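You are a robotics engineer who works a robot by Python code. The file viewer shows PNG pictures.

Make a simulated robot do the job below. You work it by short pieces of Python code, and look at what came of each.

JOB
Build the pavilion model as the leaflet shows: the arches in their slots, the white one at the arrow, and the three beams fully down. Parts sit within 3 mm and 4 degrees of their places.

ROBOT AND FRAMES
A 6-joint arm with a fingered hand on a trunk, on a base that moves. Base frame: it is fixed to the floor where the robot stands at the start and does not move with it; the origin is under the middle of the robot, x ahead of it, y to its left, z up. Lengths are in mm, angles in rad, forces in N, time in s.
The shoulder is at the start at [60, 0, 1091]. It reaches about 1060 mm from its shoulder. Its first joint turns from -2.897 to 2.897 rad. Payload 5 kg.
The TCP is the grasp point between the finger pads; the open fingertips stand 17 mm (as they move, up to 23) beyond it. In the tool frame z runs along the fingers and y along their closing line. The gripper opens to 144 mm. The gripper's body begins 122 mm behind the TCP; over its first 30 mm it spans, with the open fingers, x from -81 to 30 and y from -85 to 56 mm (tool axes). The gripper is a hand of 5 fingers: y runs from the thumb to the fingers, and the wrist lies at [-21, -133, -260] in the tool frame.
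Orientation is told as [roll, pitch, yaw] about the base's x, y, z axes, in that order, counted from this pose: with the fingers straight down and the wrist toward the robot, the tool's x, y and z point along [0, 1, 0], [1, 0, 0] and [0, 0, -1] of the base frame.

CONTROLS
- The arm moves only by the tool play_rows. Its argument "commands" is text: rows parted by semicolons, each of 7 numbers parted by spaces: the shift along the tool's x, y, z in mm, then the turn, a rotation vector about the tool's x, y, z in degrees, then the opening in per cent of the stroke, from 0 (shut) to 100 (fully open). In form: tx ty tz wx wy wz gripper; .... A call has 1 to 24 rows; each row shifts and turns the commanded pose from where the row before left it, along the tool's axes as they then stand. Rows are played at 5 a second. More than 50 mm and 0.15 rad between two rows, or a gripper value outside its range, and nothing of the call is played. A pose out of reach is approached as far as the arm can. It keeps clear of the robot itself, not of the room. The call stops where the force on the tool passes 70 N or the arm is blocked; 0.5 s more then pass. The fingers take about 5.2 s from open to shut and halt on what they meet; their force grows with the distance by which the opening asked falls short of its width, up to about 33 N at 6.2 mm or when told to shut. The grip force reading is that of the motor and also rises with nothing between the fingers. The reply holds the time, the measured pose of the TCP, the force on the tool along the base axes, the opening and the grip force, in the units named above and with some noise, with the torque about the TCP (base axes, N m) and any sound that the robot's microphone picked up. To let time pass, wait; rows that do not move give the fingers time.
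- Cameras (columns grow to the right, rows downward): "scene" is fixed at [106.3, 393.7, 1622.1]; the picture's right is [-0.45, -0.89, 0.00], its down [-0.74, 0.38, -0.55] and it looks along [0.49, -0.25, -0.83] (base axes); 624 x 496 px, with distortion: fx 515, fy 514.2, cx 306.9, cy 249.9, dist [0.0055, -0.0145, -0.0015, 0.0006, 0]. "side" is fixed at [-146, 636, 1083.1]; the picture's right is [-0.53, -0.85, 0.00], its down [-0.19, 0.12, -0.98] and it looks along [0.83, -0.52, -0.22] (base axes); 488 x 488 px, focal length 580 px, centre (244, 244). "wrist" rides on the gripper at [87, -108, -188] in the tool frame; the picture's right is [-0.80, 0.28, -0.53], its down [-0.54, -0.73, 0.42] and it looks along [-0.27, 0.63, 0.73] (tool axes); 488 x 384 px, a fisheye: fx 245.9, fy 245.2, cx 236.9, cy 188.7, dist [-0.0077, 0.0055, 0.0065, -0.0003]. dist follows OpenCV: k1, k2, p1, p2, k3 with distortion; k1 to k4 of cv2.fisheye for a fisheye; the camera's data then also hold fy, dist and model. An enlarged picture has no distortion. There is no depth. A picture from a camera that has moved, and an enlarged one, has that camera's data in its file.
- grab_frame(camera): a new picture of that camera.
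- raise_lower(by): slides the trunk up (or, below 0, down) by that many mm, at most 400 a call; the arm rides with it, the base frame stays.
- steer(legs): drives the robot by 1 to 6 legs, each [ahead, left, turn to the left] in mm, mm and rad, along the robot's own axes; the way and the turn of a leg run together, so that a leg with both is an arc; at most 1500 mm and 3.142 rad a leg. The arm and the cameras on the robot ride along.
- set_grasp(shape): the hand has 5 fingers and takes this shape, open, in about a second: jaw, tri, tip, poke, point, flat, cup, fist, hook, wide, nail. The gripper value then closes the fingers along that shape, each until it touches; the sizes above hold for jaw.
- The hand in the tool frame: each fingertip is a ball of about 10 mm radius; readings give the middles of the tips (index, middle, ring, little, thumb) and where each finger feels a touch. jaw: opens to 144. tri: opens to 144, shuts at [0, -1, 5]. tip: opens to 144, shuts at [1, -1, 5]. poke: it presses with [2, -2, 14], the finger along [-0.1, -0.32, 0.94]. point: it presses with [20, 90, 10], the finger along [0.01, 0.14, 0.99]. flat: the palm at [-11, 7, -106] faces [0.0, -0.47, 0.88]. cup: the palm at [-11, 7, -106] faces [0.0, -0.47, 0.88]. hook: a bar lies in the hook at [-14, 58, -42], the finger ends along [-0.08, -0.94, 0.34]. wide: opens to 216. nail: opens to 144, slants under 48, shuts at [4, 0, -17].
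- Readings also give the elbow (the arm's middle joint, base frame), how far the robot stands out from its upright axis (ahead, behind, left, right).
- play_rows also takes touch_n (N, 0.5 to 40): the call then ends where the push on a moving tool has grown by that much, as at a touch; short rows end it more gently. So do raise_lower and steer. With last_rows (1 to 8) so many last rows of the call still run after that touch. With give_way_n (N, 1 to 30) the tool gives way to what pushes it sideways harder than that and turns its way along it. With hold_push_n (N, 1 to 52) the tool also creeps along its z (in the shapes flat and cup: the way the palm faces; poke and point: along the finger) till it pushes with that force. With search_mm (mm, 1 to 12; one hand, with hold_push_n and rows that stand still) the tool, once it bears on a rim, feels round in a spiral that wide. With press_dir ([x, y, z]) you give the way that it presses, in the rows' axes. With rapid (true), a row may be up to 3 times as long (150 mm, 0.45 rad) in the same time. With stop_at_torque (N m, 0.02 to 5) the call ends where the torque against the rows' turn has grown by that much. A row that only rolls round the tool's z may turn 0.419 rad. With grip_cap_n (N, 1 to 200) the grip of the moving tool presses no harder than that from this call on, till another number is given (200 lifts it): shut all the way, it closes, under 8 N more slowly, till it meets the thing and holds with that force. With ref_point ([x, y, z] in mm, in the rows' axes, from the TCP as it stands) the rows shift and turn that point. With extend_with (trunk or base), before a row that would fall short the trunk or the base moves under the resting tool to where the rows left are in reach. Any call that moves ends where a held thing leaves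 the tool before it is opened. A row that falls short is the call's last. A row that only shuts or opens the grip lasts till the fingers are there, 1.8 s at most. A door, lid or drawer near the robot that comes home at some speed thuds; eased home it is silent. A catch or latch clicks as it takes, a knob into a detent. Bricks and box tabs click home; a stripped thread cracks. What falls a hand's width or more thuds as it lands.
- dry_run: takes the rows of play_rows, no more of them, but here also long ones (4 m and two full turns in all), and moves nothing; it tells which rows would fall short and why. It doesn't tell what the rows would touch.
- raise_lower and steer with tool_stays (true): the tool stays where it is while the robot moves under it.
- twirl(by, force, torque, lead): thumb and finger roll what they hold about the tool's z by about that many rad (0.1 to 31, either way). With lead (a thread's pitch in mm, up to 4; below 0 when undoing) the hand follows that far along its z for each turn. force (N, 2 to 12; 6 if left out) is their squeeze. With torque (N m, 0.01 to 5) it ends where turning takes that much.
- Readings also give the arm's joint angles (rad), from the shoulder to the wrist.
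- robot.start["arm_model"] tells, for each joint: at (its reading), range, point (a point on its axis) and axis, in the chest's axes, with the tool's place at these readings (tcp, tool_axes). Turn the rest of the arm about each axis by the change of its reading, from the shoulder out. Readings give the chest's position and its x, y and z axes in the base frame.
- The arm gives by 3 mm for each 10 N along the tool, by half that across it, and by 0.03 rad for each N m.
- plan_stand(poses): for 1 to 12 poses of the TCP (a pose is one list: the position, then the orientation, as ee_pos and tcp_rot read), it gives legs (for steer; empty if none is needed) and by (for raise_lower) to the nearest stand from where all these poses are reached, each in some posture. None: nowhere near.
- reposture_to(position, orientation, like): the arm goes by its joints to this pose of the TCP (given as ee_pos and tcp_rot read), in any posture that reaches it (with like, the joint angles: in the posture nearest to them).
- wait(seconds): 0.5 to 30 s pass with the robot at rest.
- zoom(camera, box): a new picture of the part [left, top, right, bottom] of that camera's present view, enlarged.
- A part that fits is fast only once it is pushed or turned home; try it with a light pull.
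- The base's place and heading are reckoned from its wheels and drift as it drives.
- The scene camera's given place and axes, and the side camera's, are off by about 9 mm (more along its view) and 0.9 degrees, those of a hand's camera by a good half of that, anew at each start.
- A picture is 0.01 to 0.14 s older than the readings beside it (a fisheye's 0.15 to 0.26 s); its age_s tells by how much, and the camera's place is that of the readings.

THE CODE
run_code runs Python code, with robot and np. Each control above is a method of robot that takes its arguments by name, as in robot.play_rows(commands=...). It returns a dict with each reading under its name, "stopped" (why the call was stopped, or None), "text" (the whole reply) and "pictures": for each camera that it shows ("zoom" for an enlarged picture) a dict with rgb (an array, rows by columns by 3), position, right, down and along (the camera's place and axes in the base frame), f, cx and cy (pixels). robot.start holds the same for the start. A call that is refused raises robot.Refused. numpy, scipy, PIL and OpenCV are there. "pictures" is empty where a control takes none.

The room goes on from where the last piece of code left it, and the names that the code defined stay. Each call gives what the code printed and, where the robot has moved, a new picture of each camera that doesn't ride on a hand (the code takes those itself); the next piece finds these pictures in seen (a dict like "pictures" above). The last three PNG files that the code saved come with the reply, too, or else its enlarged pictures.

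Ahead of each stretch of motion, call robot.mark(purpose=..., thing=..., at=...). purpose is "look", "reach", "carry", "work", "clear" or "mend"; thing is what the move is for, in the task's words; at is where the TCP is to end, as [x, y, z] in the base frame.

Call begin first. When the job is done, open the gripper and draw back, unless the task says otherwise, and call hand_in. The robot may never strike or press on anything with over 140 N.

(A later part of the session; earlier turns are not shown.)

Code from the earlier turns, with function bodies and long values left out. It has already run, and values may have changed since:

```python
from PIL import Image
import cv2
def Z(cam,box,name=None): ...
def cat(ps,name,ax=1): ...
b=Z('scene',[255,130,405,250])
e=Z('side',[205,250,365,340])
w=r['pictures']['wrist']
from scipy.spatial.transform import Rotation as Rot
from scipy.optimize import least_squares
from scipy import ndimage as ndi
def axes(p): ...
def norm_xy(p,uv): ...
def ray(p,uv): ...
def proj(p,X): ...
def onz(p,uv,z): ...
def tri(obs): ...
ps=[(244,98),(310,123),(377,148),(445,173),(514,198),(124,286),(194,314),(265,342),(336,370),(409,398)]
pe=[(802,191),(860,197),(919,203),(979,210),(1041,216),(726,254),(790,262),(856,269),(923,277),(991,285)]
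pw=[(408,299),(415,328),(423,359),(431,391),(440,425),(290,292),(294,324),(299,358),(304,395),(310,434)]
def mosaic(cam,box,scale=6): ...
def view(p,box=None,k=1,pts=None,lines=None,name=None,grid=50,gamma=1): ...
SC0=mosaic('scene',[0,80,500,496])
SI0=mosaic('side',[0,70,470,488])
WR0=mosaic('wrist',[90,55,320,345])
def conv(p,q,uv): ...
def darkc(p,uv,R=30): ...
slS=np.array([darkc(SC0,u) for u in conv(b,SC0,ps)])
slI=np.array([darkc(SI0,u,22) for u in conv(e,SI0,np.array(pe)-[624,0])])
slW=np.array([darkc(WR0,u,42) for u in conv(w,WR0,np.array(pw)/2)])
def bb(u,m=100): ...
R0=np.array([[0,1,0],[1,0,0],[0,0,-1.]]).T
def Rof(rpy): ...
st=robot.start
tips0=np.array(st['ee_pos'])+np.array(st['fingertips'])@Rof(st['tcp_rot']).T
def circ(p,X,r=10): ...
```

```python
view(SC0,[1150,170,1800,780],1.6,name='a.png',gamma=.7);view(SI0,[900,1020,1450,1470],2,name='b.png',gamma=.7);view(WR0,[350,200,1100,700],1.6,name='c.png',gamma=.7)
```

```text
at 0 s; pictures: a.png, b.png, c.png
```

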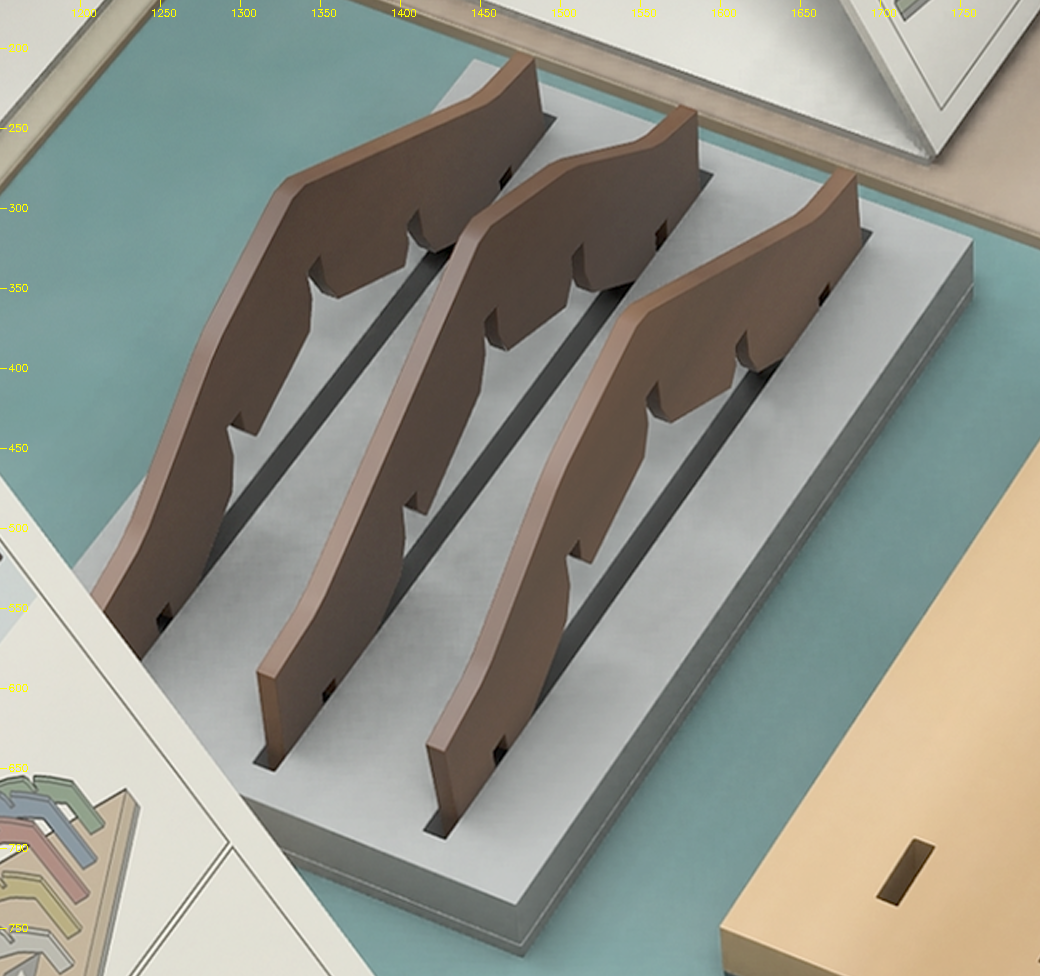

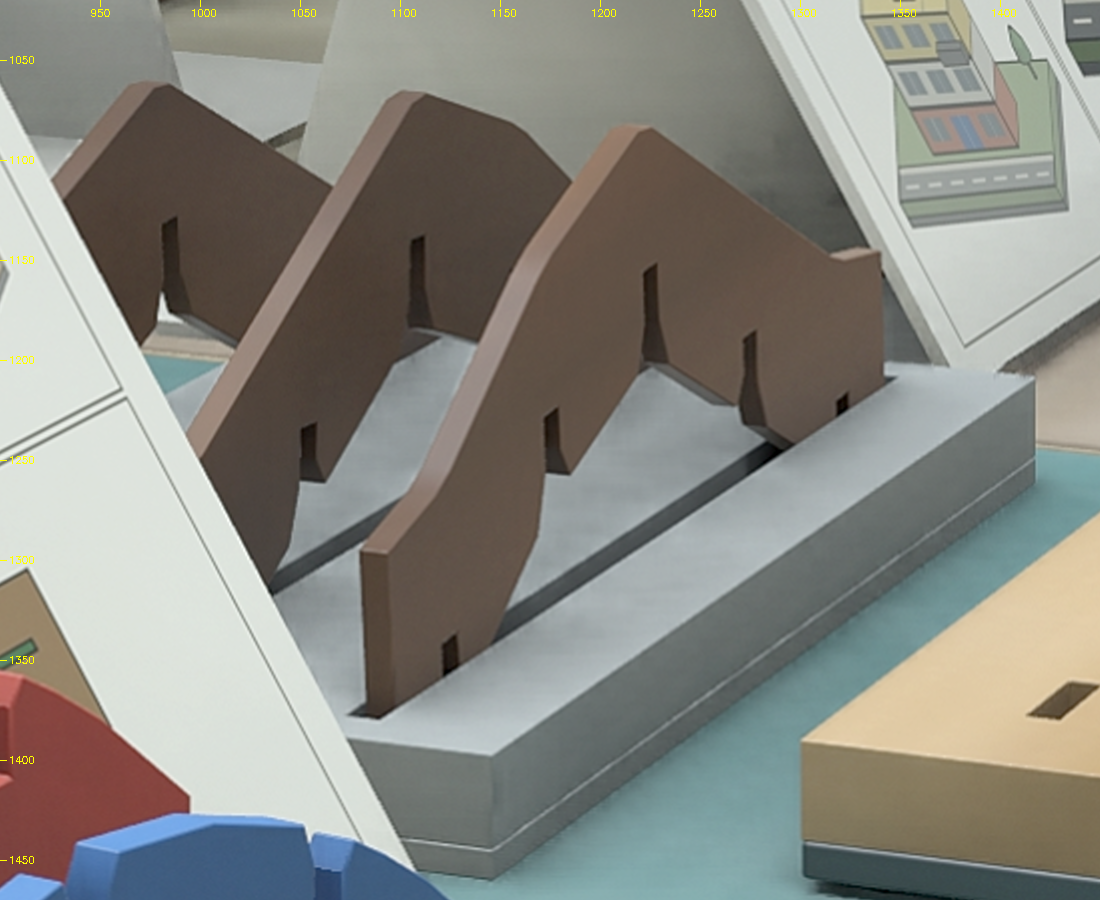

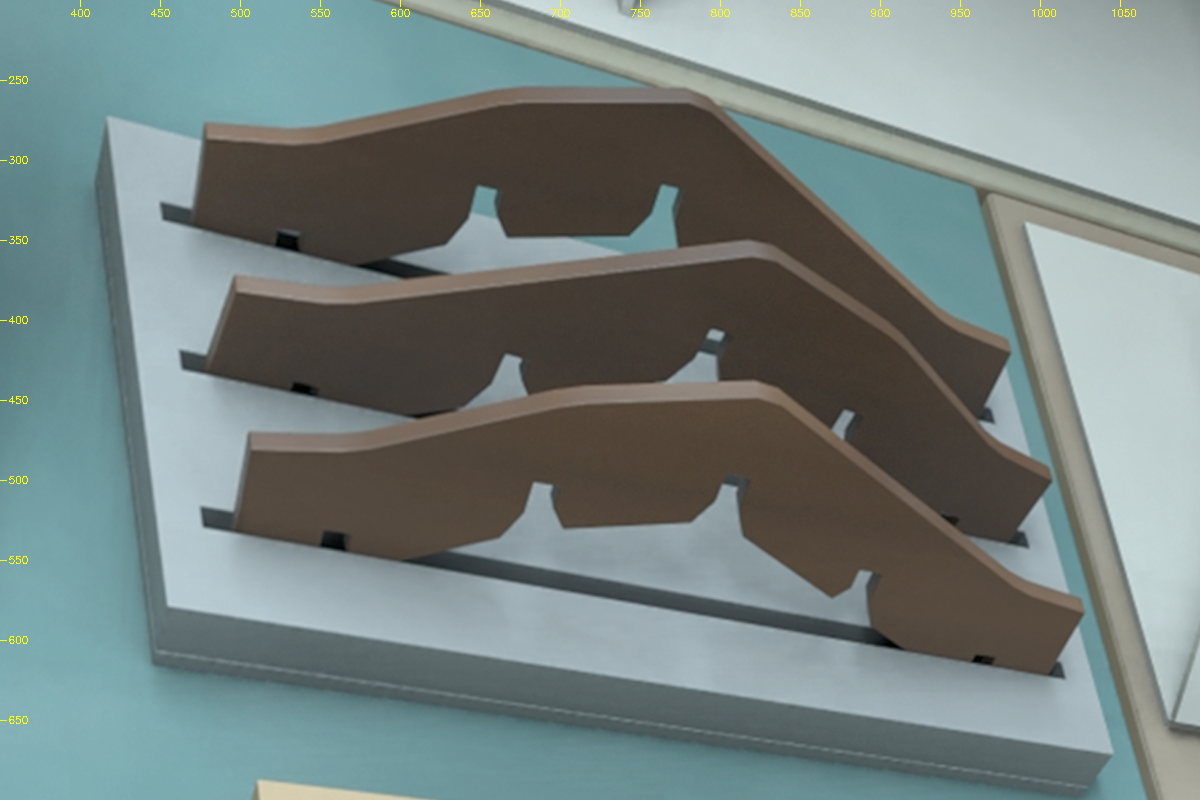

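```python
OBS=[] # (picture, point name, uv, sigma)
def add(p,name,uv,off=(0,0),k=1,s=1.0): OBS.append((p,name,np.array(uv,float)/k+off,s))
for i in range(10):
    add(SC0,f'sl{i}',slS[i],s=.4);add(SI0,f'sl{i}',slI[i],s=.4);add(WR0,f'sl{i}',slW[i],s=.4)
AR={'arFL':((661,1000),(1070,1141)),'arFR':((1013,409),(1471,627)),'arBL':((34,607),(15,844)),
'wL':((605,881),(985,842)),'gL':((473,791),(768,722)),'yL':((341,701),(560,606)),'bL':((210,611),(362,496)),'rL':((79,520),(174,392)),
'wR':((928,361),(1356,455)),'gR':((809,279),(1175,365)),'yR':((688,196),(1001,280)),'bR':((568,114),(835,197)),'rR':((448,32),(675,119)),
'arw':((611,920),(976,1069)),'arg':((488,842),(759,1010)),'ary':((368,768),(555,953)),'arb':((251,694),(362,899)),'arr':((136,622),(178,849))}
for n,(u,v) in AR.items(): add(SC0,n,u,(820,1280));add(SI0,n,v,(320,1300))
BR={'brFL':((517,904),(493,755),(167,606)),'brFR':((973,240),(1035,377),(1113,754)),'AL':((444,750),(388,554),(251,449)),'AR':((857,175),(881,253),(1084,613)),
'brA':((444,838),(380,718),(203,527)),'BL':((274,677),None,(237,291)),'BR':((697,111),None,(1051,481)),'CR':((534,57),None,(1010,351)),'brB':((273,771),None,(182,368))}
for n,(u,v,x) in BR.items():
    add(SC0,n,u,(1150,170),1.6);add(WR0,n,x,(350,200),1.6)
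    if v: add(SI0,n,v,(900,1020),2)
PL={'plFR':((290,70),(249,120),(588,130)),'plNR':((823,264),(877,184),(726,637)),'plNL':((611,686),(755,384),(125,714)),'plFL':((35,456),(20,294),(40,65))}
for n,(u,v,x) in PL.items(): add(SC0,n,u,(1565,293));add(SI0,n,v,(1281,1096));add(WR0,n,x,(472,623))
for i,u in zip((0,1,2,4),[(2387.1,338.8),(2458.3,312.5),(2530,271.7),(2752.5,735.4)]): add(SC0,f'tip{i}',u,s=2)
for i,u in zip((0,1,2,4),[(2145,596.7),(2206.7,596.7),(2266.3,573.8),(2637.5,643)]): add(SI0,f'tip{i}',u,s=2)
for i,u in zip((0,1,2,4),[(1297.3,978.7),(1392.7,1047.3),(1502,1098),(1027,1957)]): add(WR0,f'tip{i}',u,s=3 if i<4 else 12)
KNOWN={f'tip{i}':(tips0[i],0.8) for i in (0,1,2,4)}
CAL={c:np.zeros(6) for c in('scene','side','wrist')}
def cor(p,cal=None):
    c=(cal or CAL)[p['cam']];A=axes(p);q=dict(p)
    q['position']=p['position']+c[:3]@A
    A2=Rot.from_rotvec(c[3:]/1000).as_matrix().T@A
    q['right'],q['down'],q['along']=A2;return q
def BA(verbose=True):
    global CAL,PTS
    names=sorted({o[1] for o in OBS});X0=[]
    for n in names:
        ob=[(cor(o[0]),o[2]) for o in OBS if o[1]==n]
        X0.append(KNOWN[n][0] if n in KNOWN else tri(ob)[0])
    idx={n:i for i,n in enumerate(names)};groups={}
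    for o in OBS: groups.setdefault(id(o[0]),[]).append(o)
    G=[(g[0][0],[idx[o[1]] for o in g],np.array([o[2] for o in g]),np.array([o[3] for o in g])) for g in groups.values()]
    flats=[[idx[n] for n in names if n[:2] in pre] for pre in(('sl','pl'),('ar',),('br',))]
    def res(x,rep=False):
        cal=dict(zip(('scene','side','wrist'),x[:18].reshape(3,6)));X=x[18:].reshape(-1,3);r=[]
        for p,ii,uv,s in G:
            e_=proj(cor(p,cal),X[ii])-uv;r.append((e_/s[:,None]).ravel())
            if rep: print(p['cam'],'rms',np.sqrt((e_**2).mean()).round(2),[(names[i],e.round(1)) for i,e,ss in zip(ii,e_,s) if np.abs(e).max()>2*ss])
        for n,(P,s) in KNOWN.items(): r.append((X[idx[n]]-P)/s)
        for fl in flats: r.append((X[fl,2]-X[fl,2].mean())/.1)
        for c,k in(('scene',1),('side',1),('wrist',.55)): r.append(cal[c]/(k*np.array([5,5,8,10,10,10])))
        return np.concatenate(r)
    s=least_squares(res,np.r_[np.concatenate([CAL[c] for c in('scene','side','wrist')]),np.ravel(X0)],loss='soft_l1',f_scale=2)
    res(s.x,verbose);CAL=dict(zip(('scene','side','wrist'),s.x[:18].reshape(3,6)));PTS=dict(zip(names,s.x[18:].reshape(-1,3)))
    print(CAL)
BA()
for n,v in PTS.items(): print(n,v,(v-KNOWN[n][0]) if n in KNOWN else '')
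```

```text
scene rms 0.45 [('arFL', array([-2.8, -0.2]))]
side rms 0.37 []
wrist rms 1.14 []
{'scene': array([  8.73,   2.89, -14.96, -17.15,  16.16, -18.22]), 'side': array([-2.01, -6.7 ,  2.34,  1.84,  0.5 , -5.32]), 'wrist': array([-5.46,  0.  , -1.65,  0.34,  3.99, -3.14])}
AL [776.22 191.89 784.52] 
AR [898.96  34.42 784.28] 
BL [811.91 217.77 784.62] 
BR [934.38  60.44 784.75] 
CR [967.69  88.97 785.39] 
arBL [445.71 505.25 759.51] 
arFL [271.18 388.66 759.51] 
arFR [376.04 231.06 759.53] 
arb [395.54 458.57 759.52] 
arg [328.92 414.28 759.49] 
arr [428.88 480.87 759.5 ] 
arw [295.45 392.   759.53] 
ary [362.1  436.49 759.52] 
bL [394.42 455.45 834.95] 
bR [485.24 319.16 834.77] 
brA [772.54 195.59 759.88] 
brB [807.29 223.01 759.86] 
brFL [748.52 188.45 759.86] 
brFR [889.76   7.78 759.86] 
gL [328.81 411.66 810.74] 
gR [419.37 275.36 810.76] 
plFL [720.86 151.09 763.56] 
plFR [849.73 -14.36 763.56] 
plNL [547.44  16.13 763.56] 
plNR [ 676.06 -149.14  763.56] 
rL [427.48 477.04 846.6 ] 
rR [518.11 340.9  846.42] 
sl0 [806.48  -7.24 763.58] 
sl1 [774.93 -31.86 763.57] 
sl2 [743.41 -56.42 763.58] 
sl3 [711.81 -81.05 763.58] 
sl4 [ 680.26 -105.65  763.57] 
sl5 [716.79 107.97 763.59] 
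sl6 [685.2   83.35 763.58] 
sl7 [653.6   58.8  763.59] 
sl8 [622.01  34.18 763.58] 
sl9 [590.49   9.59 763.57] 
tip0 [ 586.74  -45.5  1000.51] [0.24 0.31 0.22]
tip1 [587.8  -70.06 999.41] [-0.1  -0.35  0.28]
tip2 [ 588.48  -93.6  1005.14] [-0.52 -0.5  -0.44]
tip4 [ 422.84  -53.88 1002.38] [ 0.64  0.32 -0.12]
wL [295.95 389.78 798.84] 
wR [386.54 253.35 798.46] 
yL [361.63 433.63 822.94] 
yR [452.61 297.3  822.55]
at 0 s; pictures: none, as the robot has not moved
```

```python
ez=np.array([0,0,1.])
def unit(v): v=np.array(v,float);return v/np.linalg.norm(v)
def FL(yaw): return np.array([np.cos(yaw),np.sin(yaw),0]),np.array([-np.sin(yaw),np.cos(yaw),0])
def rect(p,O,ex,ey,xr,yr,k=6,gamma=1,grid=10,lines=None):
    xs=np.arange(xr[0],xr[1],1/k);ys=np.arange(yr[1],yr[0],-1/k)
    X=O+xs[None,:,None]*ex+ys[:,None,None]*ey
    u=proj(cor(p),X.reshape(-1,3)).reshape(len(ys),len(xs),2).astype(np.float32)
    o=cv2.remap(p['rgb'],u[...,0],u[...,1],cv2.INTER_CUBIC)
    o=(255*(o/255.)**gamma).astype(np.uint8)
    if grid:
        for x in range(int(np.ceil(xr[0]/grid))*grid,int(xr[1]),grid):
            cv2.putText(o,str(x),(int((x-xr[0])*k)-8,10),0,.33,(255,255,0),1)
            for y in range(int(np.ceil(yr[0]/grid))*grid,int(yr[1]),grid):
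                cv2.circle(o,(int(round((x-xr[0])*k)),int(round((yr[1]-y)*k))),1,(255,0,255),-1)
        for y in range(int(np.ceil(yr[0]/grid))*grid,int(yr[1]),grid): cv2.putText(o,str(y),(0,int((yr[1]-y)*k)+3),0,.33,(255,255,0),1)
    if lines is not None:
        for L in lines:
            L=np.array(L,float);cv2.polylines(o,[np.round(np.c_[(L[:,0]-xr[0])*k,(yr[1]-L[:,1])*k]*16).astype(np.int32)],False,(0,255,255),1,cv2.LINE_AA,4)
    return o
sl=np.array([PTS[f'sl{i}'] for i in range(10)]);PC=sl.mean(0)
d=(sl[0]+sl[5]-sl[4]-sl[9]);yawP=np.arctan2(d[1],d[0]);d2=(sl[5:]-sl[:5]).mean(0);print(PC,yawP,np.arctan2(-d2[0],d2[1]),np.linalg.norm(d)/2,np.linalg.norm(d2))
FACE={}
for c in 'wgybrAB':
    L,R_=PTS[c+'L'],PTS[c+'R'];d=L-R_;y=np.arctan2(-d[0],d[1]);O=(L+R_)/2;FACE[c]=(O*[1,1,0],y);print(c,O,y,np.linalg.norm(d))
y=FACE['A'][1];FACE['C']=((PTS['CR']+FL(y)[1]*99.85)*[1,1,0],y)
cat([rect(SI0,FACE[c][0],-FL(FACE[c][1])[1],ez,(-95,95),(750,t)) for c,t in(('w',840),('r',890))],'a.png',0)
cat([rect(WR0,FACE[c][0],-FL(FACE[c][1])[1],ez,(-110,110),(750,830),k=5,gamma=.6) for c in 'ABC'],'b.png',0)
cat([rect(SC0,FACE[c][0],-FL(FACE[c][1])[1],ez,(-110,110),(750,830),k=5,gamma=.6) for c in 'ABC'],'c.png',0)
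```

```text
[698.5    1.17 763.58] 0.6619948685678422 0.6618290907620175 160.07323978977885 146.06003454883634
w [341.25 321.56 798.65] 0.5861100187500142 163.76687032849694
g [374.09 343.51 810.75] 0.5864850946585909 163.6370779753651
y [407.12 365.47 822.75] 0.5884555346438017 163.8945839259991
b [439.83 387.3  834.86] 0.5878080246080928 163.77801318863814
r [472.8  408.97 846.51] 0.5873032869090818 163.5450751696665
A [837.59 113.15 784.4 ] 0.6620848997792831 199.65790215053377
B [873.15 139.1  784.69] 0.661426054437732 199.3785566715995
at 0 s; pictures: a.png, b.png, c.png
```

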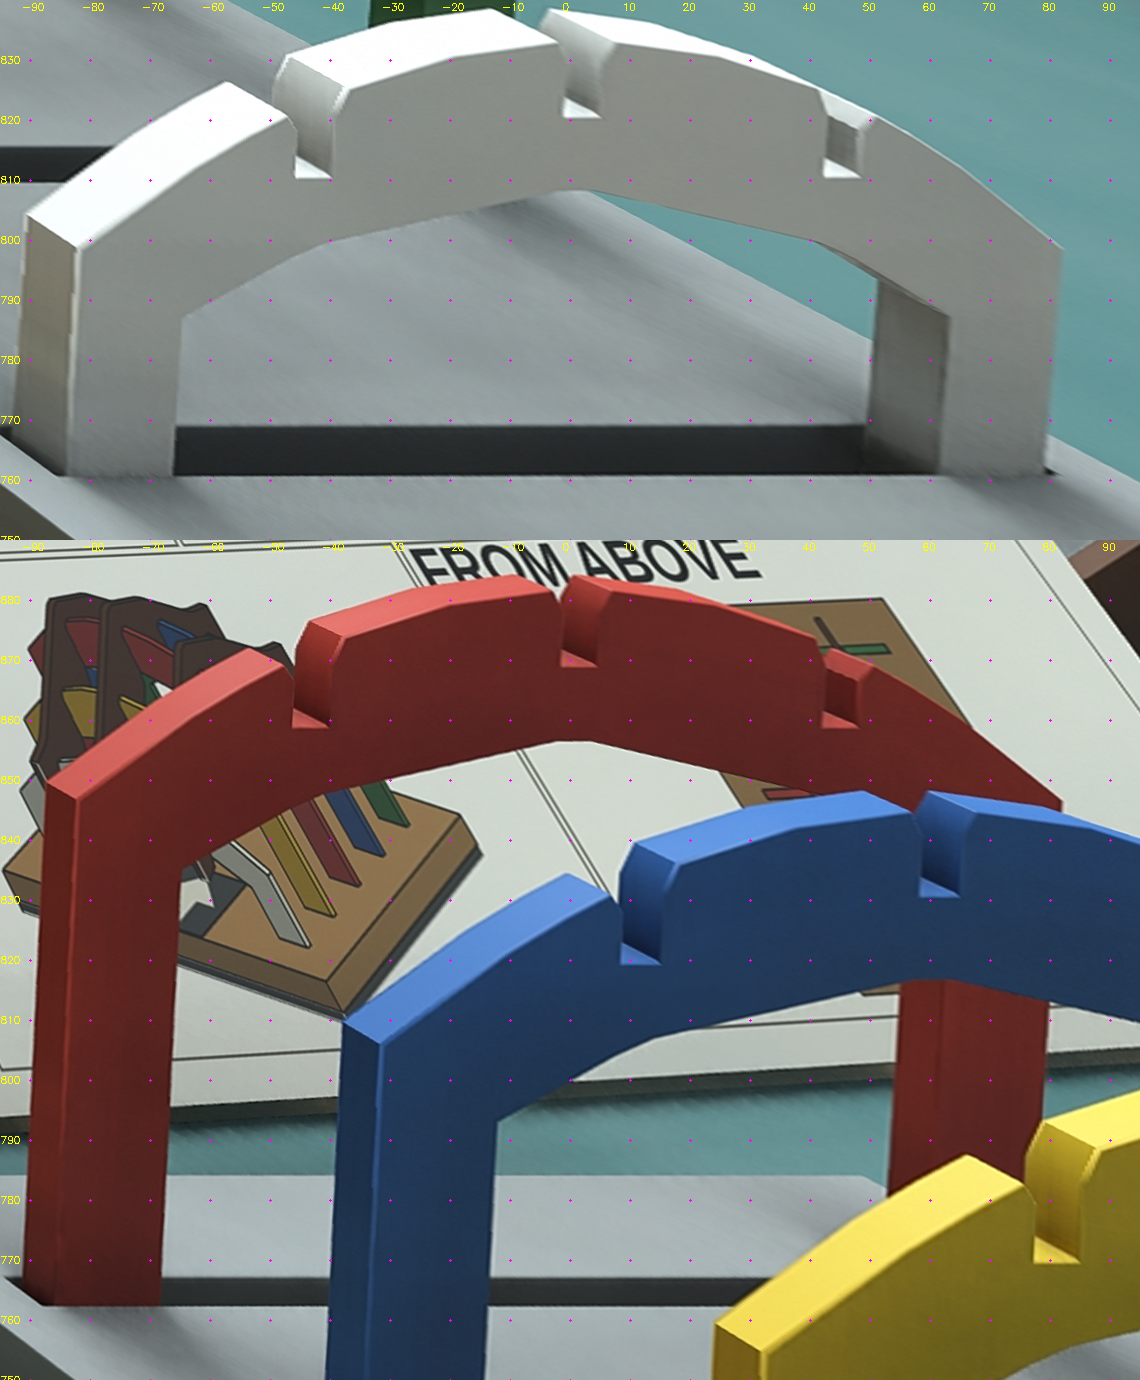

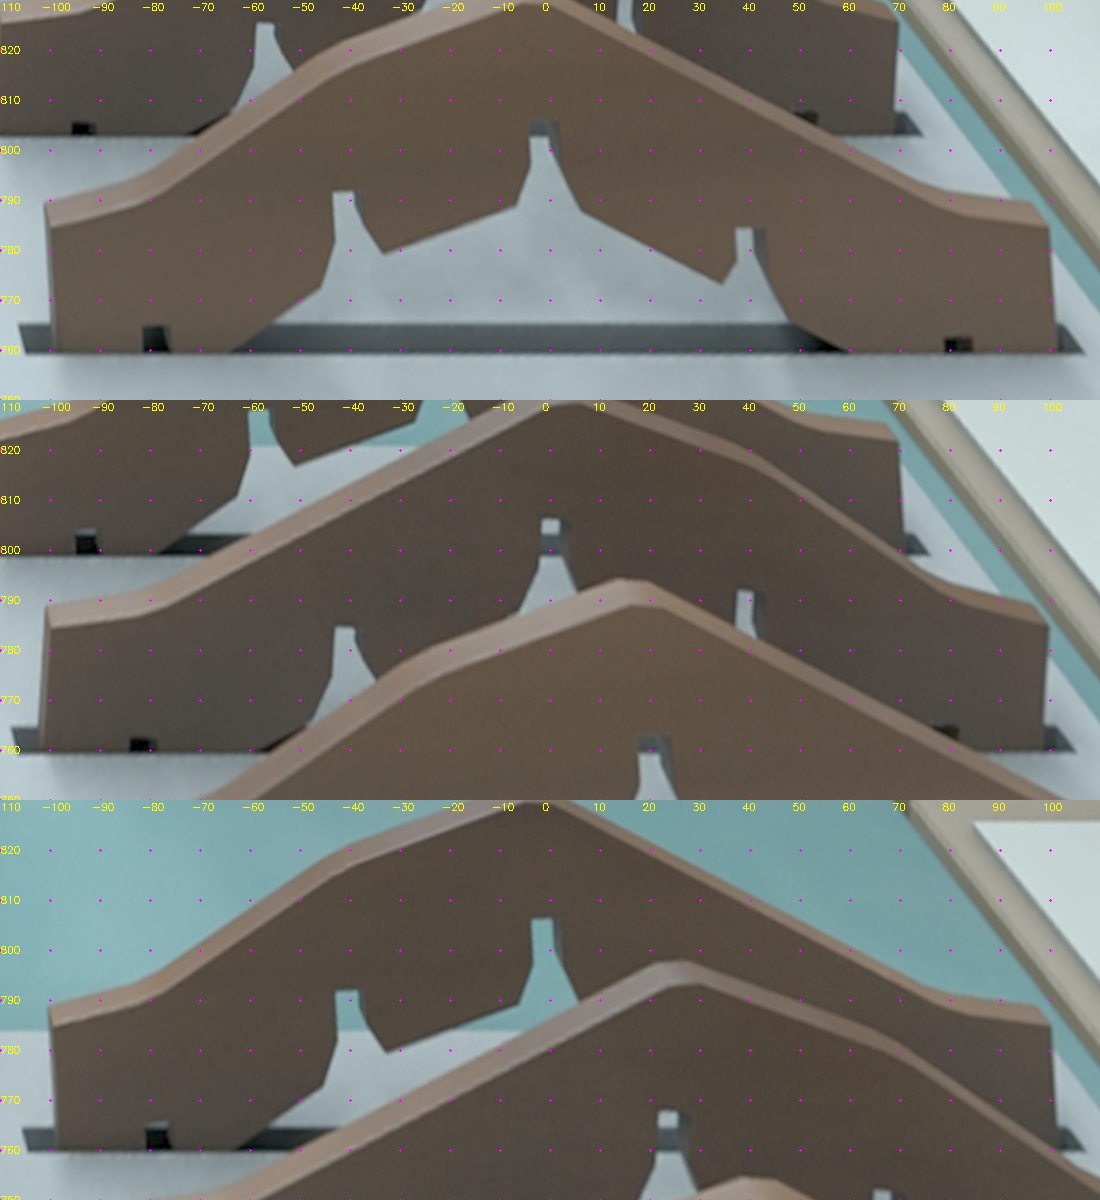

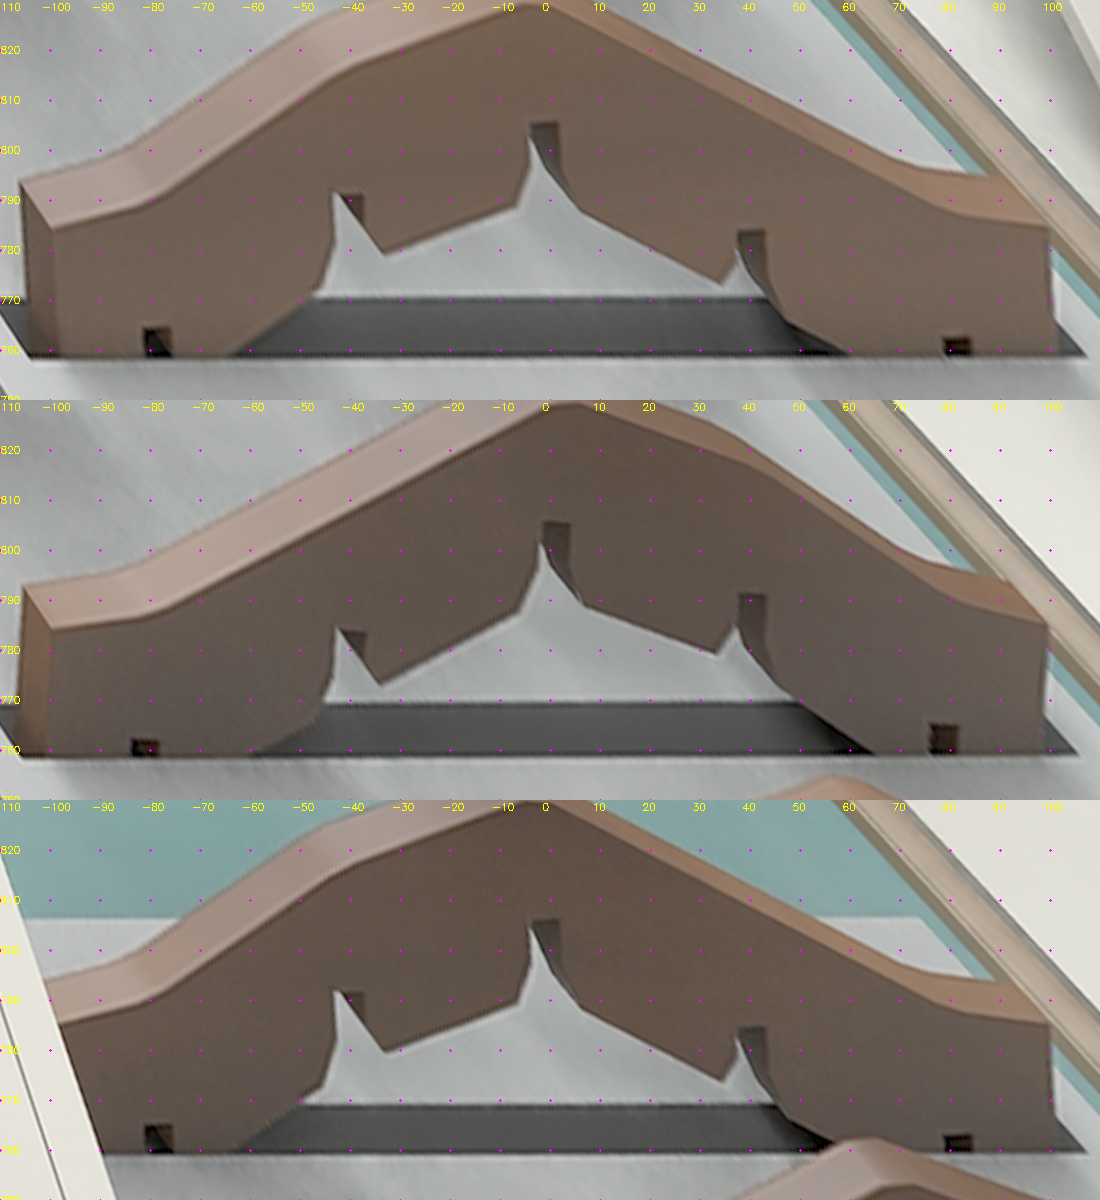

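```python
TH=5.0
HS={'w':0,'g':12,'y':24,'b':36,'r':48}
LEG0=51.
def arch_poly(c):
    top=lambda x:35*(1-(x/82)**2)
    Lg=LEG0+HS[c]
    half=[(3,22),(3,31),(5,top(5)),(20.5,top(20.5)),(39.5,top(39.5)),(41.5,22.5),(41.5,12),(47.5,12),(47.5,19.5),(49.5,top(49.5)),(64,top(64)),(82,0),(82,-Lg),(64,-Lg),(64,-11.3),(47.5,-1.7),(41.5,1),(3,10)]
    return np.array(half+[(-x,z) for x,z in half[::-1]],float)   # clockwise, x right, z up
def beam_poly():
    xs=[-100,-80,-40,0,40,80,100];zs=[-40,-36,-12,0,-24,-48,-52];rf=lambda x:np.interp(x,xs,zs)
    P=[(-100,rf(-100)+24.4)]
    for x in xs[1:-1]: P+=[(x-2.9,rf(x-2.9)+24.6),(x+2.9,rf(x+2.9)+24.6)]
    P+=[(100,rf(100)+24.4),(100,rf(100)-14.7)]
    for x in xs[1:-1][::-1]:
        P+=[(x+6.6,rf(x+6.6)-14.7),(x+2.9,rf(x+2.9)-7.5),(x+2.9,rf(x)),(x-2.9,rf(x)),(x-2.9,rf(x-2.9)-7.5),(x-6.6,rf(x-6.6)-14.7)]
    P+=[(-100,rf(-100)-14.7)]
    return np.array(P,float)
def T_(R,p): T=np.eye(4);T[:3,:3]=R;T[:3,3]=p;return T
def app(T,X): return np.asarray(X,float)@T[:3,:3].T+T[:3,3]
def Rpart(yaw): F,L=FL(yaw);return np.c_[-L,F,ez]   # part: x right, y forward, z up
def wire(poly,T):
    f=app(T,np.c_[poly[:,0],np.full(len(poly),-TH/2),poly[:,1]]);b_=app(T,np.c_[poly[:,0],np.full(len(poly),TH/2),poly[:,1]])
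    return f,b_
def inpoly(poly,P):
    x,y=P[:,0:1],P[:,1:2];a=poly;b_=np.roll(poly,-1,0)
    with np.errstate(all='ignore'):
        return (((a[:,1]>y)!=(b_[:,1]>y))&(x<(b_[:,0]-a[:,0])*(y-a[:,1])/(b_[:,1]-a[:,1])+a[:,0])).sum(1)%2==1
def hidden(X,cam,poly,T,eps=.4):
    Ti=np.linalg.inv(T);x=app(Ti,X);c=app(Ti,cam);d=c-x;d/=np.linalg.norm(d,axis=1)[:,None];h=np.zeros(len(X),bool)
    for yy in np.linspace(-TH/2,TH/2,5):
        t=(yy-x[:,1])/d[:,1];P=(x+d*t[:,None])[:,[0,2]];h|=(t>eps)&inpoly(poly,P)
    return h
def samples(poly,T,cam,occ=(),step=1.5,balls=()):
    c=app(np.linalg.inv(T),cam);S=[];D=[];sg=np.sign(c[1])
    for a,b_ in zip(poly,np.roll(poly,-1,0)):
        l=np.linalg.norm(b_-a)
        if l<2.5: continue
        t=(b_-a)/l;n=np.array([-t[1],t[0]]);vis=n@(c[[0,2]]-a)>0
        for s in np.linspace(1,l-1,max(2,int(l/step))):
            q=a+t*s
            for yy in([sg,-sg] if vis else [sg]): S.append([q[0],yy*TH/2,q[1]]);D.append([t[0],0,t[1]])
    N=len(poly)
    for i in range(N):
        t0=unit(poly[i]-poly[i-1]);t1=unit(poly[(i+1)%N]-poly[i])
        if t0@t1<.8 and max(np.array([-t[1],t[0]])@(c[[0,2]]-poly[i]) for t in(t0,t1))>0:
            for yy in(-1.2,0,1.2): S.append([poly[i,0],yy,poly[i,1]]);D.append([0,1,0])
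    S=np.array(S);D=np.array(D,float);X=app(T,S);h=hidden(X,cam,poly,T)
    for po,To in occ: h|=hidden(X,cam,po,To)
    d=cam-X;d/=np.linalg.norm(d,axis=1)[:,None]
    for B,r in balls:
        t=((B-X)*d).sum(1);h|=(t>0)&(np.linalg.norm(X+d*t[:,None]-B,axis=1)<r)
    return S[~h],D[~h]
def dT(T,x): return T@T_(Rot.from_rotvec(np.array(x[3:])/100).as_matrix(),x[:3])
def fit(poly,T,pics,occ=(),radii=(12,8,5,3,3),balls=(),prior=(20,20,20,20,20,20),verbose=True):
    Q=[cor(p) for p in pics];IM=[cv2.GaussianBlur(np.sqrt(p['rgb'].astype(np.float32)*255),(0,0),.8) for p in pics]
    for R in radii:
        data=[]
        for q,im in zip(Q,IM):
            S,D=samples(poly,T,q['position'],occ,balls=balls);u=proj(q,app(T,S));t=proj(q,app(T,S+D*.5))-u;t/=np.linalg.norm(t,axis=1)[:,None];n=np.c_[-t[:,1],t[:,0]]
            ok=(u[:,0]>R+2)&(u[:,1]>R+2)&(u[:,0]<im.shape[1]-R-3)&(u[:,1]<im.shape[0]-R-3);S,u,n,t=S[ok],u[ok],n[ok],t[ok]
            if len(S)==0: continue
            o=np.arange(-R-.5,R+.51,.5);pr=0
            for a in(-1.5,0,1.5):
                g=(u[:,None]+o[None,:,None]*n[:,None]+a*t[:,None]).astype(np.float32);pr=pr+cv2.remap(im,g[...,0],g[...,1],cv2.INTER_LINEAR)/3
            G=np.linalg.norm(pr[:,2:]-pr[:,:-2],axis=2);oo=o[1:-1]
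            pk=np.zeros_like(G,bool);pk[:,1:-1]=(G[:,1:-1]>=G[:,:-2])&(G[:,1:-1]>=G[:,2:])
            j=np.argmax(pk*np.minimum(G,14+.1*G)*np.exp(-.5*(oo/(R*.7))**2),1);j=np.clip(j,1,len(oo)-2);ii=np.arange(len(j))
            g0,g1,g2=G[ii,j-1],G[ii,j],G[ii,j+1];sub=np.clip(.5*(g0-g2)/np.minimum(g0-2*g1+g2,-1e-6),-1,1)*.5
            ok=(g1>3)&pk[ii,j]&(pr.sum(2).min(1)>0);data.append((q,S[ok],(u+n*(oo[j]+sub)[:,None])[ok],n[ok],np.sqrt(np.minimum(g1[ok]/12,1))))
        def res(x):
            Tn=dT(T,x);return np.concatenate([((proj(q,app(Tn,S))-v)*n).sum(1)*w_ for q,S,v,n,w_ in data]+[x/np.array(prior)])
        s=least_squares(res,np.zeros(6),loss='cauchy',f_scale=max(.7,R/4));T=dT(T,s.x)
    if verbose: print('fit',[(q['cam'],len(S),np.median(np.abs(((proj(q,app(T,S))-v)*n).sum(1))).round(2)) for q,S,v,n,w_ in data])
    return T
def show(p,poly,T,k=None,occ=(),m=25,gamma=.8,size=600):
    q=cor(p);S,D=samples(poly,T,q['position'],occ,step=2.5);u=proj(q,app(T,S));box=bb(u,m)
    k=k or size/max(box[2]-box[0],box[3]-box[1]);o=view(p,box,k,gamma=gamma)
    for x in u: cv2.circle(o,tuple(int(round(v*16)) for v in (x-[int(box[0]),int(box[1])])*k),12,(255,0,255),-1,cv2.LINE_AA,4)
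    return o
def catp(ims,name):
    h=max(i.shape[0] for i in ims);Image.fromarray(np.concatenate([np.pad(i,((0,h-i.shape[0]),(0,4),(0,0))) for i in ims],1)).save(name)
def desc(T,ref):
    d=np.linalg.inv(ref)@T;return np.r_[d[:3,3],np.degrees(Rot.from_matrix(d[:3,:3]).as_rotvec())].round(2)
PART={};POLY={}
for c in 'wgybr':
    O,y=FACE[c];POLY[c]=arch_poly(c);PART[c]=dT(T_(Rpart(y),O+FL(y)[0]*TH/2+ez*(798.7+HS[c])),[0,0,0,3,0,0])
for c in 'ABC':
    O,y=FACE[c];POLY[c]=beam_poly();Tb=T_(Rpart(y+(np.pi if c=='B' else 0)),O+FL(y)[0]*TH/2+ez*806);PART[c]=dT(Tb,[-1.2,0,0,0,6,0])
def others(c): return [(POLY[k],PART[k]) for k in PART if k!=c]
for c in PART:
    PART[c]=fit(POLY[c],PART[c],[SC0,SI0]+([WR0] if c in 'ABC' else []),others(c),radii=(5,3,3))
    print(c,PART[c][:3,3],desc(PART[c],T_(Rpart(FACE[c][1]),PART[c][:3,3]))[3:])
catp([show(p,POLY['w'],PART['w'],size=800) for p in(SC0,SI0)],'a.png');catp([show(p,POLY['A'],PART['A']) for p in(SC0,SI0,WR0)],'b.png')
F,L=FL(yawP)
catp([rect(p,sl[i],-L,F,(-14,14),(-8,8),k=14,grid=2) for p,i in((SC0,9),(SC0,4),(WR0,9))],'c.png')
```

```text
fit [('scene', 577, np.float64(0.24)), ('side', 477, np.float64(0.58))]
w [342.96 323.05 799.09] [1.33 0.25 0.16]
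fit [('scene', 621, np.float64(0.25)), ('side', 455, np.float64(0.68))]
g [376.1  344.91 810.99] [1.4  0.26 0.12]
fit [('scene', 674, np.float64(0.32)), ('side', 502, np.float64(0.73))]
y [409.14 366.85 823.02] [1.5  0.27 0.04]
fit [('scene', 718, np.float64(0.4)), ('side', 533, np.float64(0.81))]
b [441.91 388.7  835.05] [1.66 0.29 0.09]
fit [('scene', 762, np.float64(0.4)), ('side', 540, np.float64(0.94))]
r [474.51 410.39 847.33] [1.96 0.28 0.12]
fit [('scene', 233, np.float64(1.04)), ('side', 179, np.float64(1.08)), ('wrist', 184, np.float64(1.18))]
A [838.65 115.17 806.14] [ 0.35  2.94 -0.5 ]
fit [('scene', 276, np.float64(1.0)), ('side', 142, np.float64(1.29)), ('wrist', 188, np.float64(1.03))]
B [875.79 140.42 805.66] [ -5.9   -1.41 179.33]
fit [('scene', 209, np.float64(1.15)), ('side', 198, np.float64(1.03)), ('wrist', 130, np.float64(1.09))]
C [907.73 169.65 806.01] [ 0.29  3.39 -0.14]
at 0 s; pictures: a.png, b.png, c.png
```

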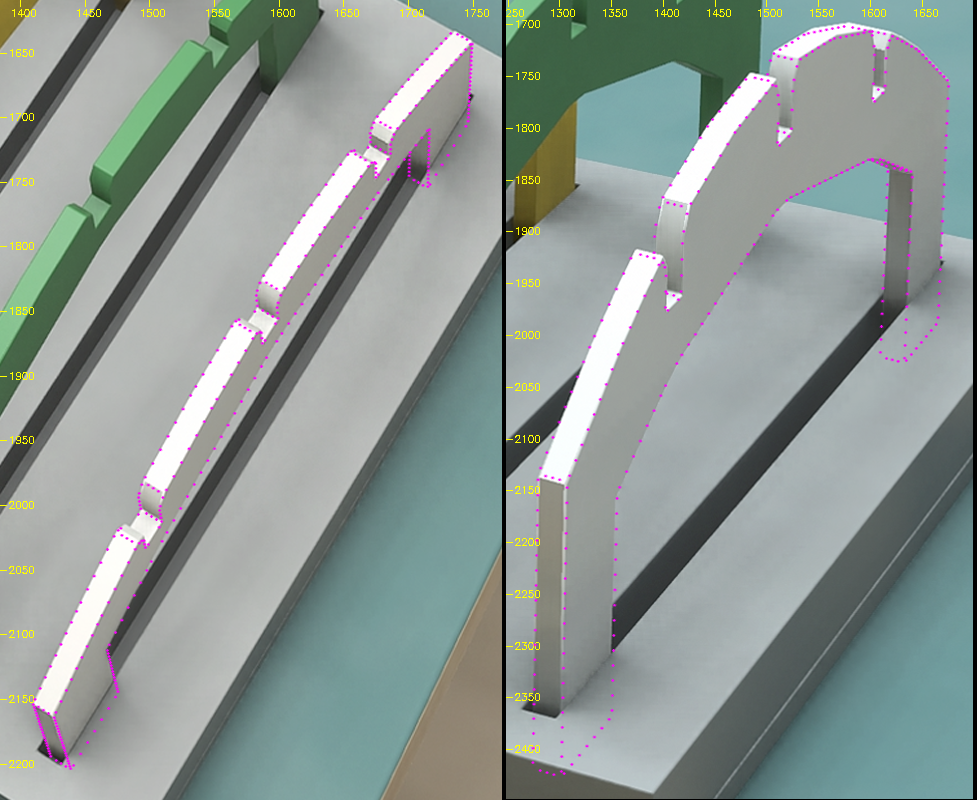

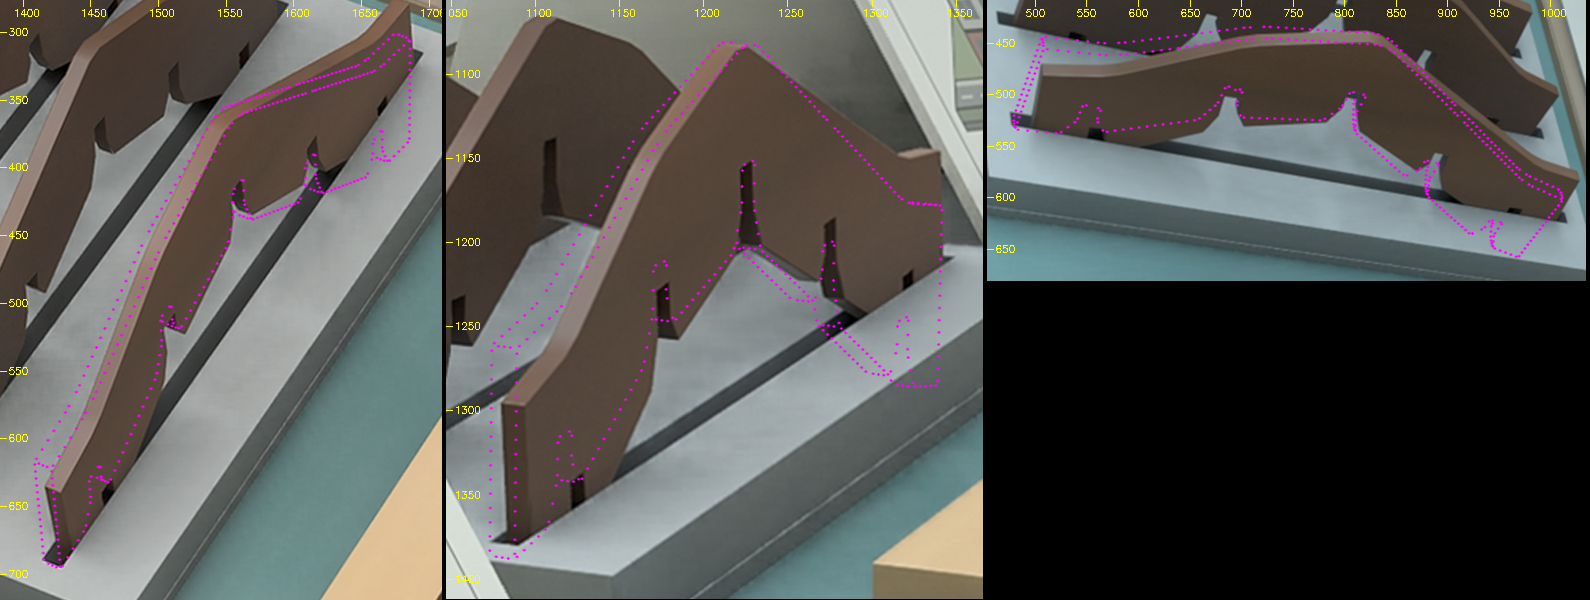

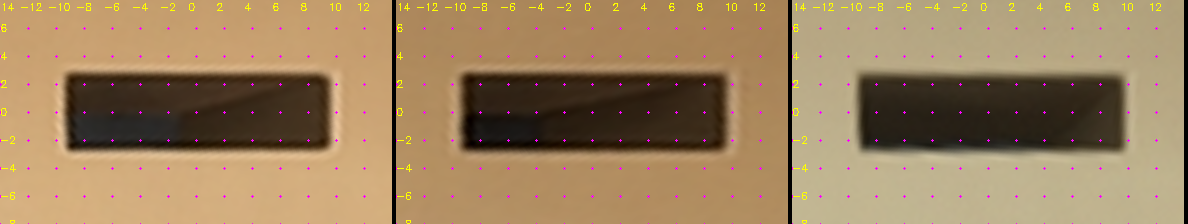

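```python
ZMIN=760.5
def matches(poly,T,q,im,R,occ=(),balls=()):
    S,D=samples(poly,T,q['position'],occ,balls=balls);k=app(T,S)[:,2]>ZMIN;S,D=S[k],D[k]
    u=proj(q,app(T,S));t=proj(q,app(T,S+D*.5))-u;t/=np.linalg.norm(t,axis=1)[:,None];n=np.c_[-t[:,1],t[:,0]]
    ok=(u[:,0]>R+2)&(u[:,1]>R+2)&(u[:,0]<im.shape[1]-R-3)&(u[:,1]<im.shape[0]-R-3);S,u,n,t=S[ok],u[ok],n[ok],t[ok]
    if len(S)==0: return None
    o=np.arange(-R-.5,R+.51,.5);pr=0
    for a in(-1.5,0,1.5):
        g=(u[:,None]+o[None,:,None]*n[:,None]+a*t[:,None]).astype(np.float32);pr=pr+cv2.remap(im,g[...,0],g[...,1],cv2.INTER_LINEAR)/3
    G=np.linalg.norm(pr[:,2:]-pr[:,:-2],axis=2);oo=o[1:-1]
    pk=np.zeros_like(G,bool);pk[:,1:-1]=(G[:,1:-1]>=G[:,:-2])&(G[:,1:-1]>=G[:,2:])
    j=np.argmax(pk*np.minimum(G,14+.1*G)*np.exp(-.5*(oo/(R*.7))**2),1);j=np.clip(j,1,len(oo)-2);ii=np.arange(len(j))
    g0,g1,g2=G[ii,j-1],G[ii,j],G[ii,j+1];sub=np.clip(.5*(g0-g2)/np.minimum(g0-2*g1+g2,-1e-6),-1,1)*.5
    ok=(g1>3)&pk[ii,j]&(pr.sum(2).min(1)>0)
    return (q,S[ok],(u+n*(oo[j]+sub)[:,None])[ok],n[ok],np.sqrt(np.minimum(g1[ok]/12,1)))
def prep(p): return cv2.GaussianBlur(255*(p['rgb'].astype(np.float32)/255)**.8,(0,0),.8)
def fit(poly,T,pics,occ=(),radii=(12,8,5,3,3),balls=(),prior=(20,20,20,20,20,20),verbose=True):
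    Q=[cor(p) for p in pics];IM=[prep(p) for p in pics]
    for R in radii:
        data=[m for m in(matches(poly,T,q,im,R,occ,balls) for q,im in zip(Q,IM)) if m and len(m[1])]
        def res(x):
            Tn=dT(T,x);return np.concatenate([((proj(q,app(Tn,S))-v)*n).sum(1)*w_ for q,S,v,n,w_ in data]+[x/np.array(prior)])
        s=least_squares(res,np.zeros(6),loss='cauchy',f_scale=max(.7,R/4));T=dT(T,s.x)
    if verbose: print('fit',[(q['cam'],len(S),float(np.median(np.abs(((proj(q,app(T,S))-v)*n).sum(1))).round(2))) for q,S,v,n,w_ in data])
    return T
for c in 'ABC':
    O,y=FACE[c];Tb=T_(Rpart(y+(np.pi if c=='B' else 0)),O+FL(y)[0]*TH/2+ez*806);PART[c]=dT(Tb,[-1.2,0,0,0,-6,0])
for c in PART:
    PART[c]=fit(POLY[c],PART[c],[SC0,SI0]+([WR0] if c in 'ABC' else []),others(c),radii=(5,3,3))
    print(c,PART[c][:3,3],desc(PART[c],T_(Rpart(FACE[c][1]+(np.pi if c=='B' else 0)),PART[c][:3,3]))[3:])
def face(p,c,T,xr,yr,k=6,gamma=.8):
    sg=np.sign(app(np.linalg.inv(T),cor(p)['position'])[1])
    return rect(p,app(T,[0,sg*TH/2,0]),T[:3,0],T[:3,2],xr,yr,k,gamma,lines=[np.r_[POLY[c],POLY[c][:1]]])
cat([face(SI0,c,PART[c],(-90,90),(-25,42),8) for c in 'wy'],'a.png',0)
cat([face(p,'A',PART['A'],(-105,105),(-60,32),6,.6) for p in(WR0,SC0)],'b.png',0)
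catp([view(SC0,[0,0,1600,2100],.5,grid=100),view(SI0,[0,400,1800,2400],.5,grid=100)],'c.png')
```

```text
fit [('scene', 529, 0.24), ('side', 466, 0.61)]
w [342.98 323.02 799.08] [1.34 0.28 0.16]
fit [('scene', 585, 0.24), ('side', 447, 0.71)]
g [376.1  344.91 810.99] [1.39 0.27 0.11]
fit [('scene', 636, 0.31), ('side', 497, 0.75)]
y [409.12 366.85 823.05] [1.5  0.27 0.04]
fit [('scene', 682, 0.45), ('side', 555, 0.99)]
b [441.76 388.7  835.42] [1.74 0.3  0.1 ]
fit [('scene', 730, 0.39), ('side', 539, 0.94)]
r [474.49 410.37 847.38] [1.98 0.3  0.11]
fit [('scene', 498, 0.17), ('side', 464, 0.3), ('wrist', 491, 0.2)]
A [838.74 115.77 805.91] [-0.18 -3.38  0.12]
fit [('scene', 497, 0.18), ('side', 275, 0.19), ('wrist', 431, 0.22)]
B [876.01 139.54 805.95] [ 0.12 -3.47  0.13]
fit [('scene', 471, 0.15), ('side', 247, 0.37), ('wrist', 435, 0.17)]
C [908.01 170.07 805.92] [-0.15 -3.44  0.11]
at 0 s; pictures: a.png, b.png, c.png
```

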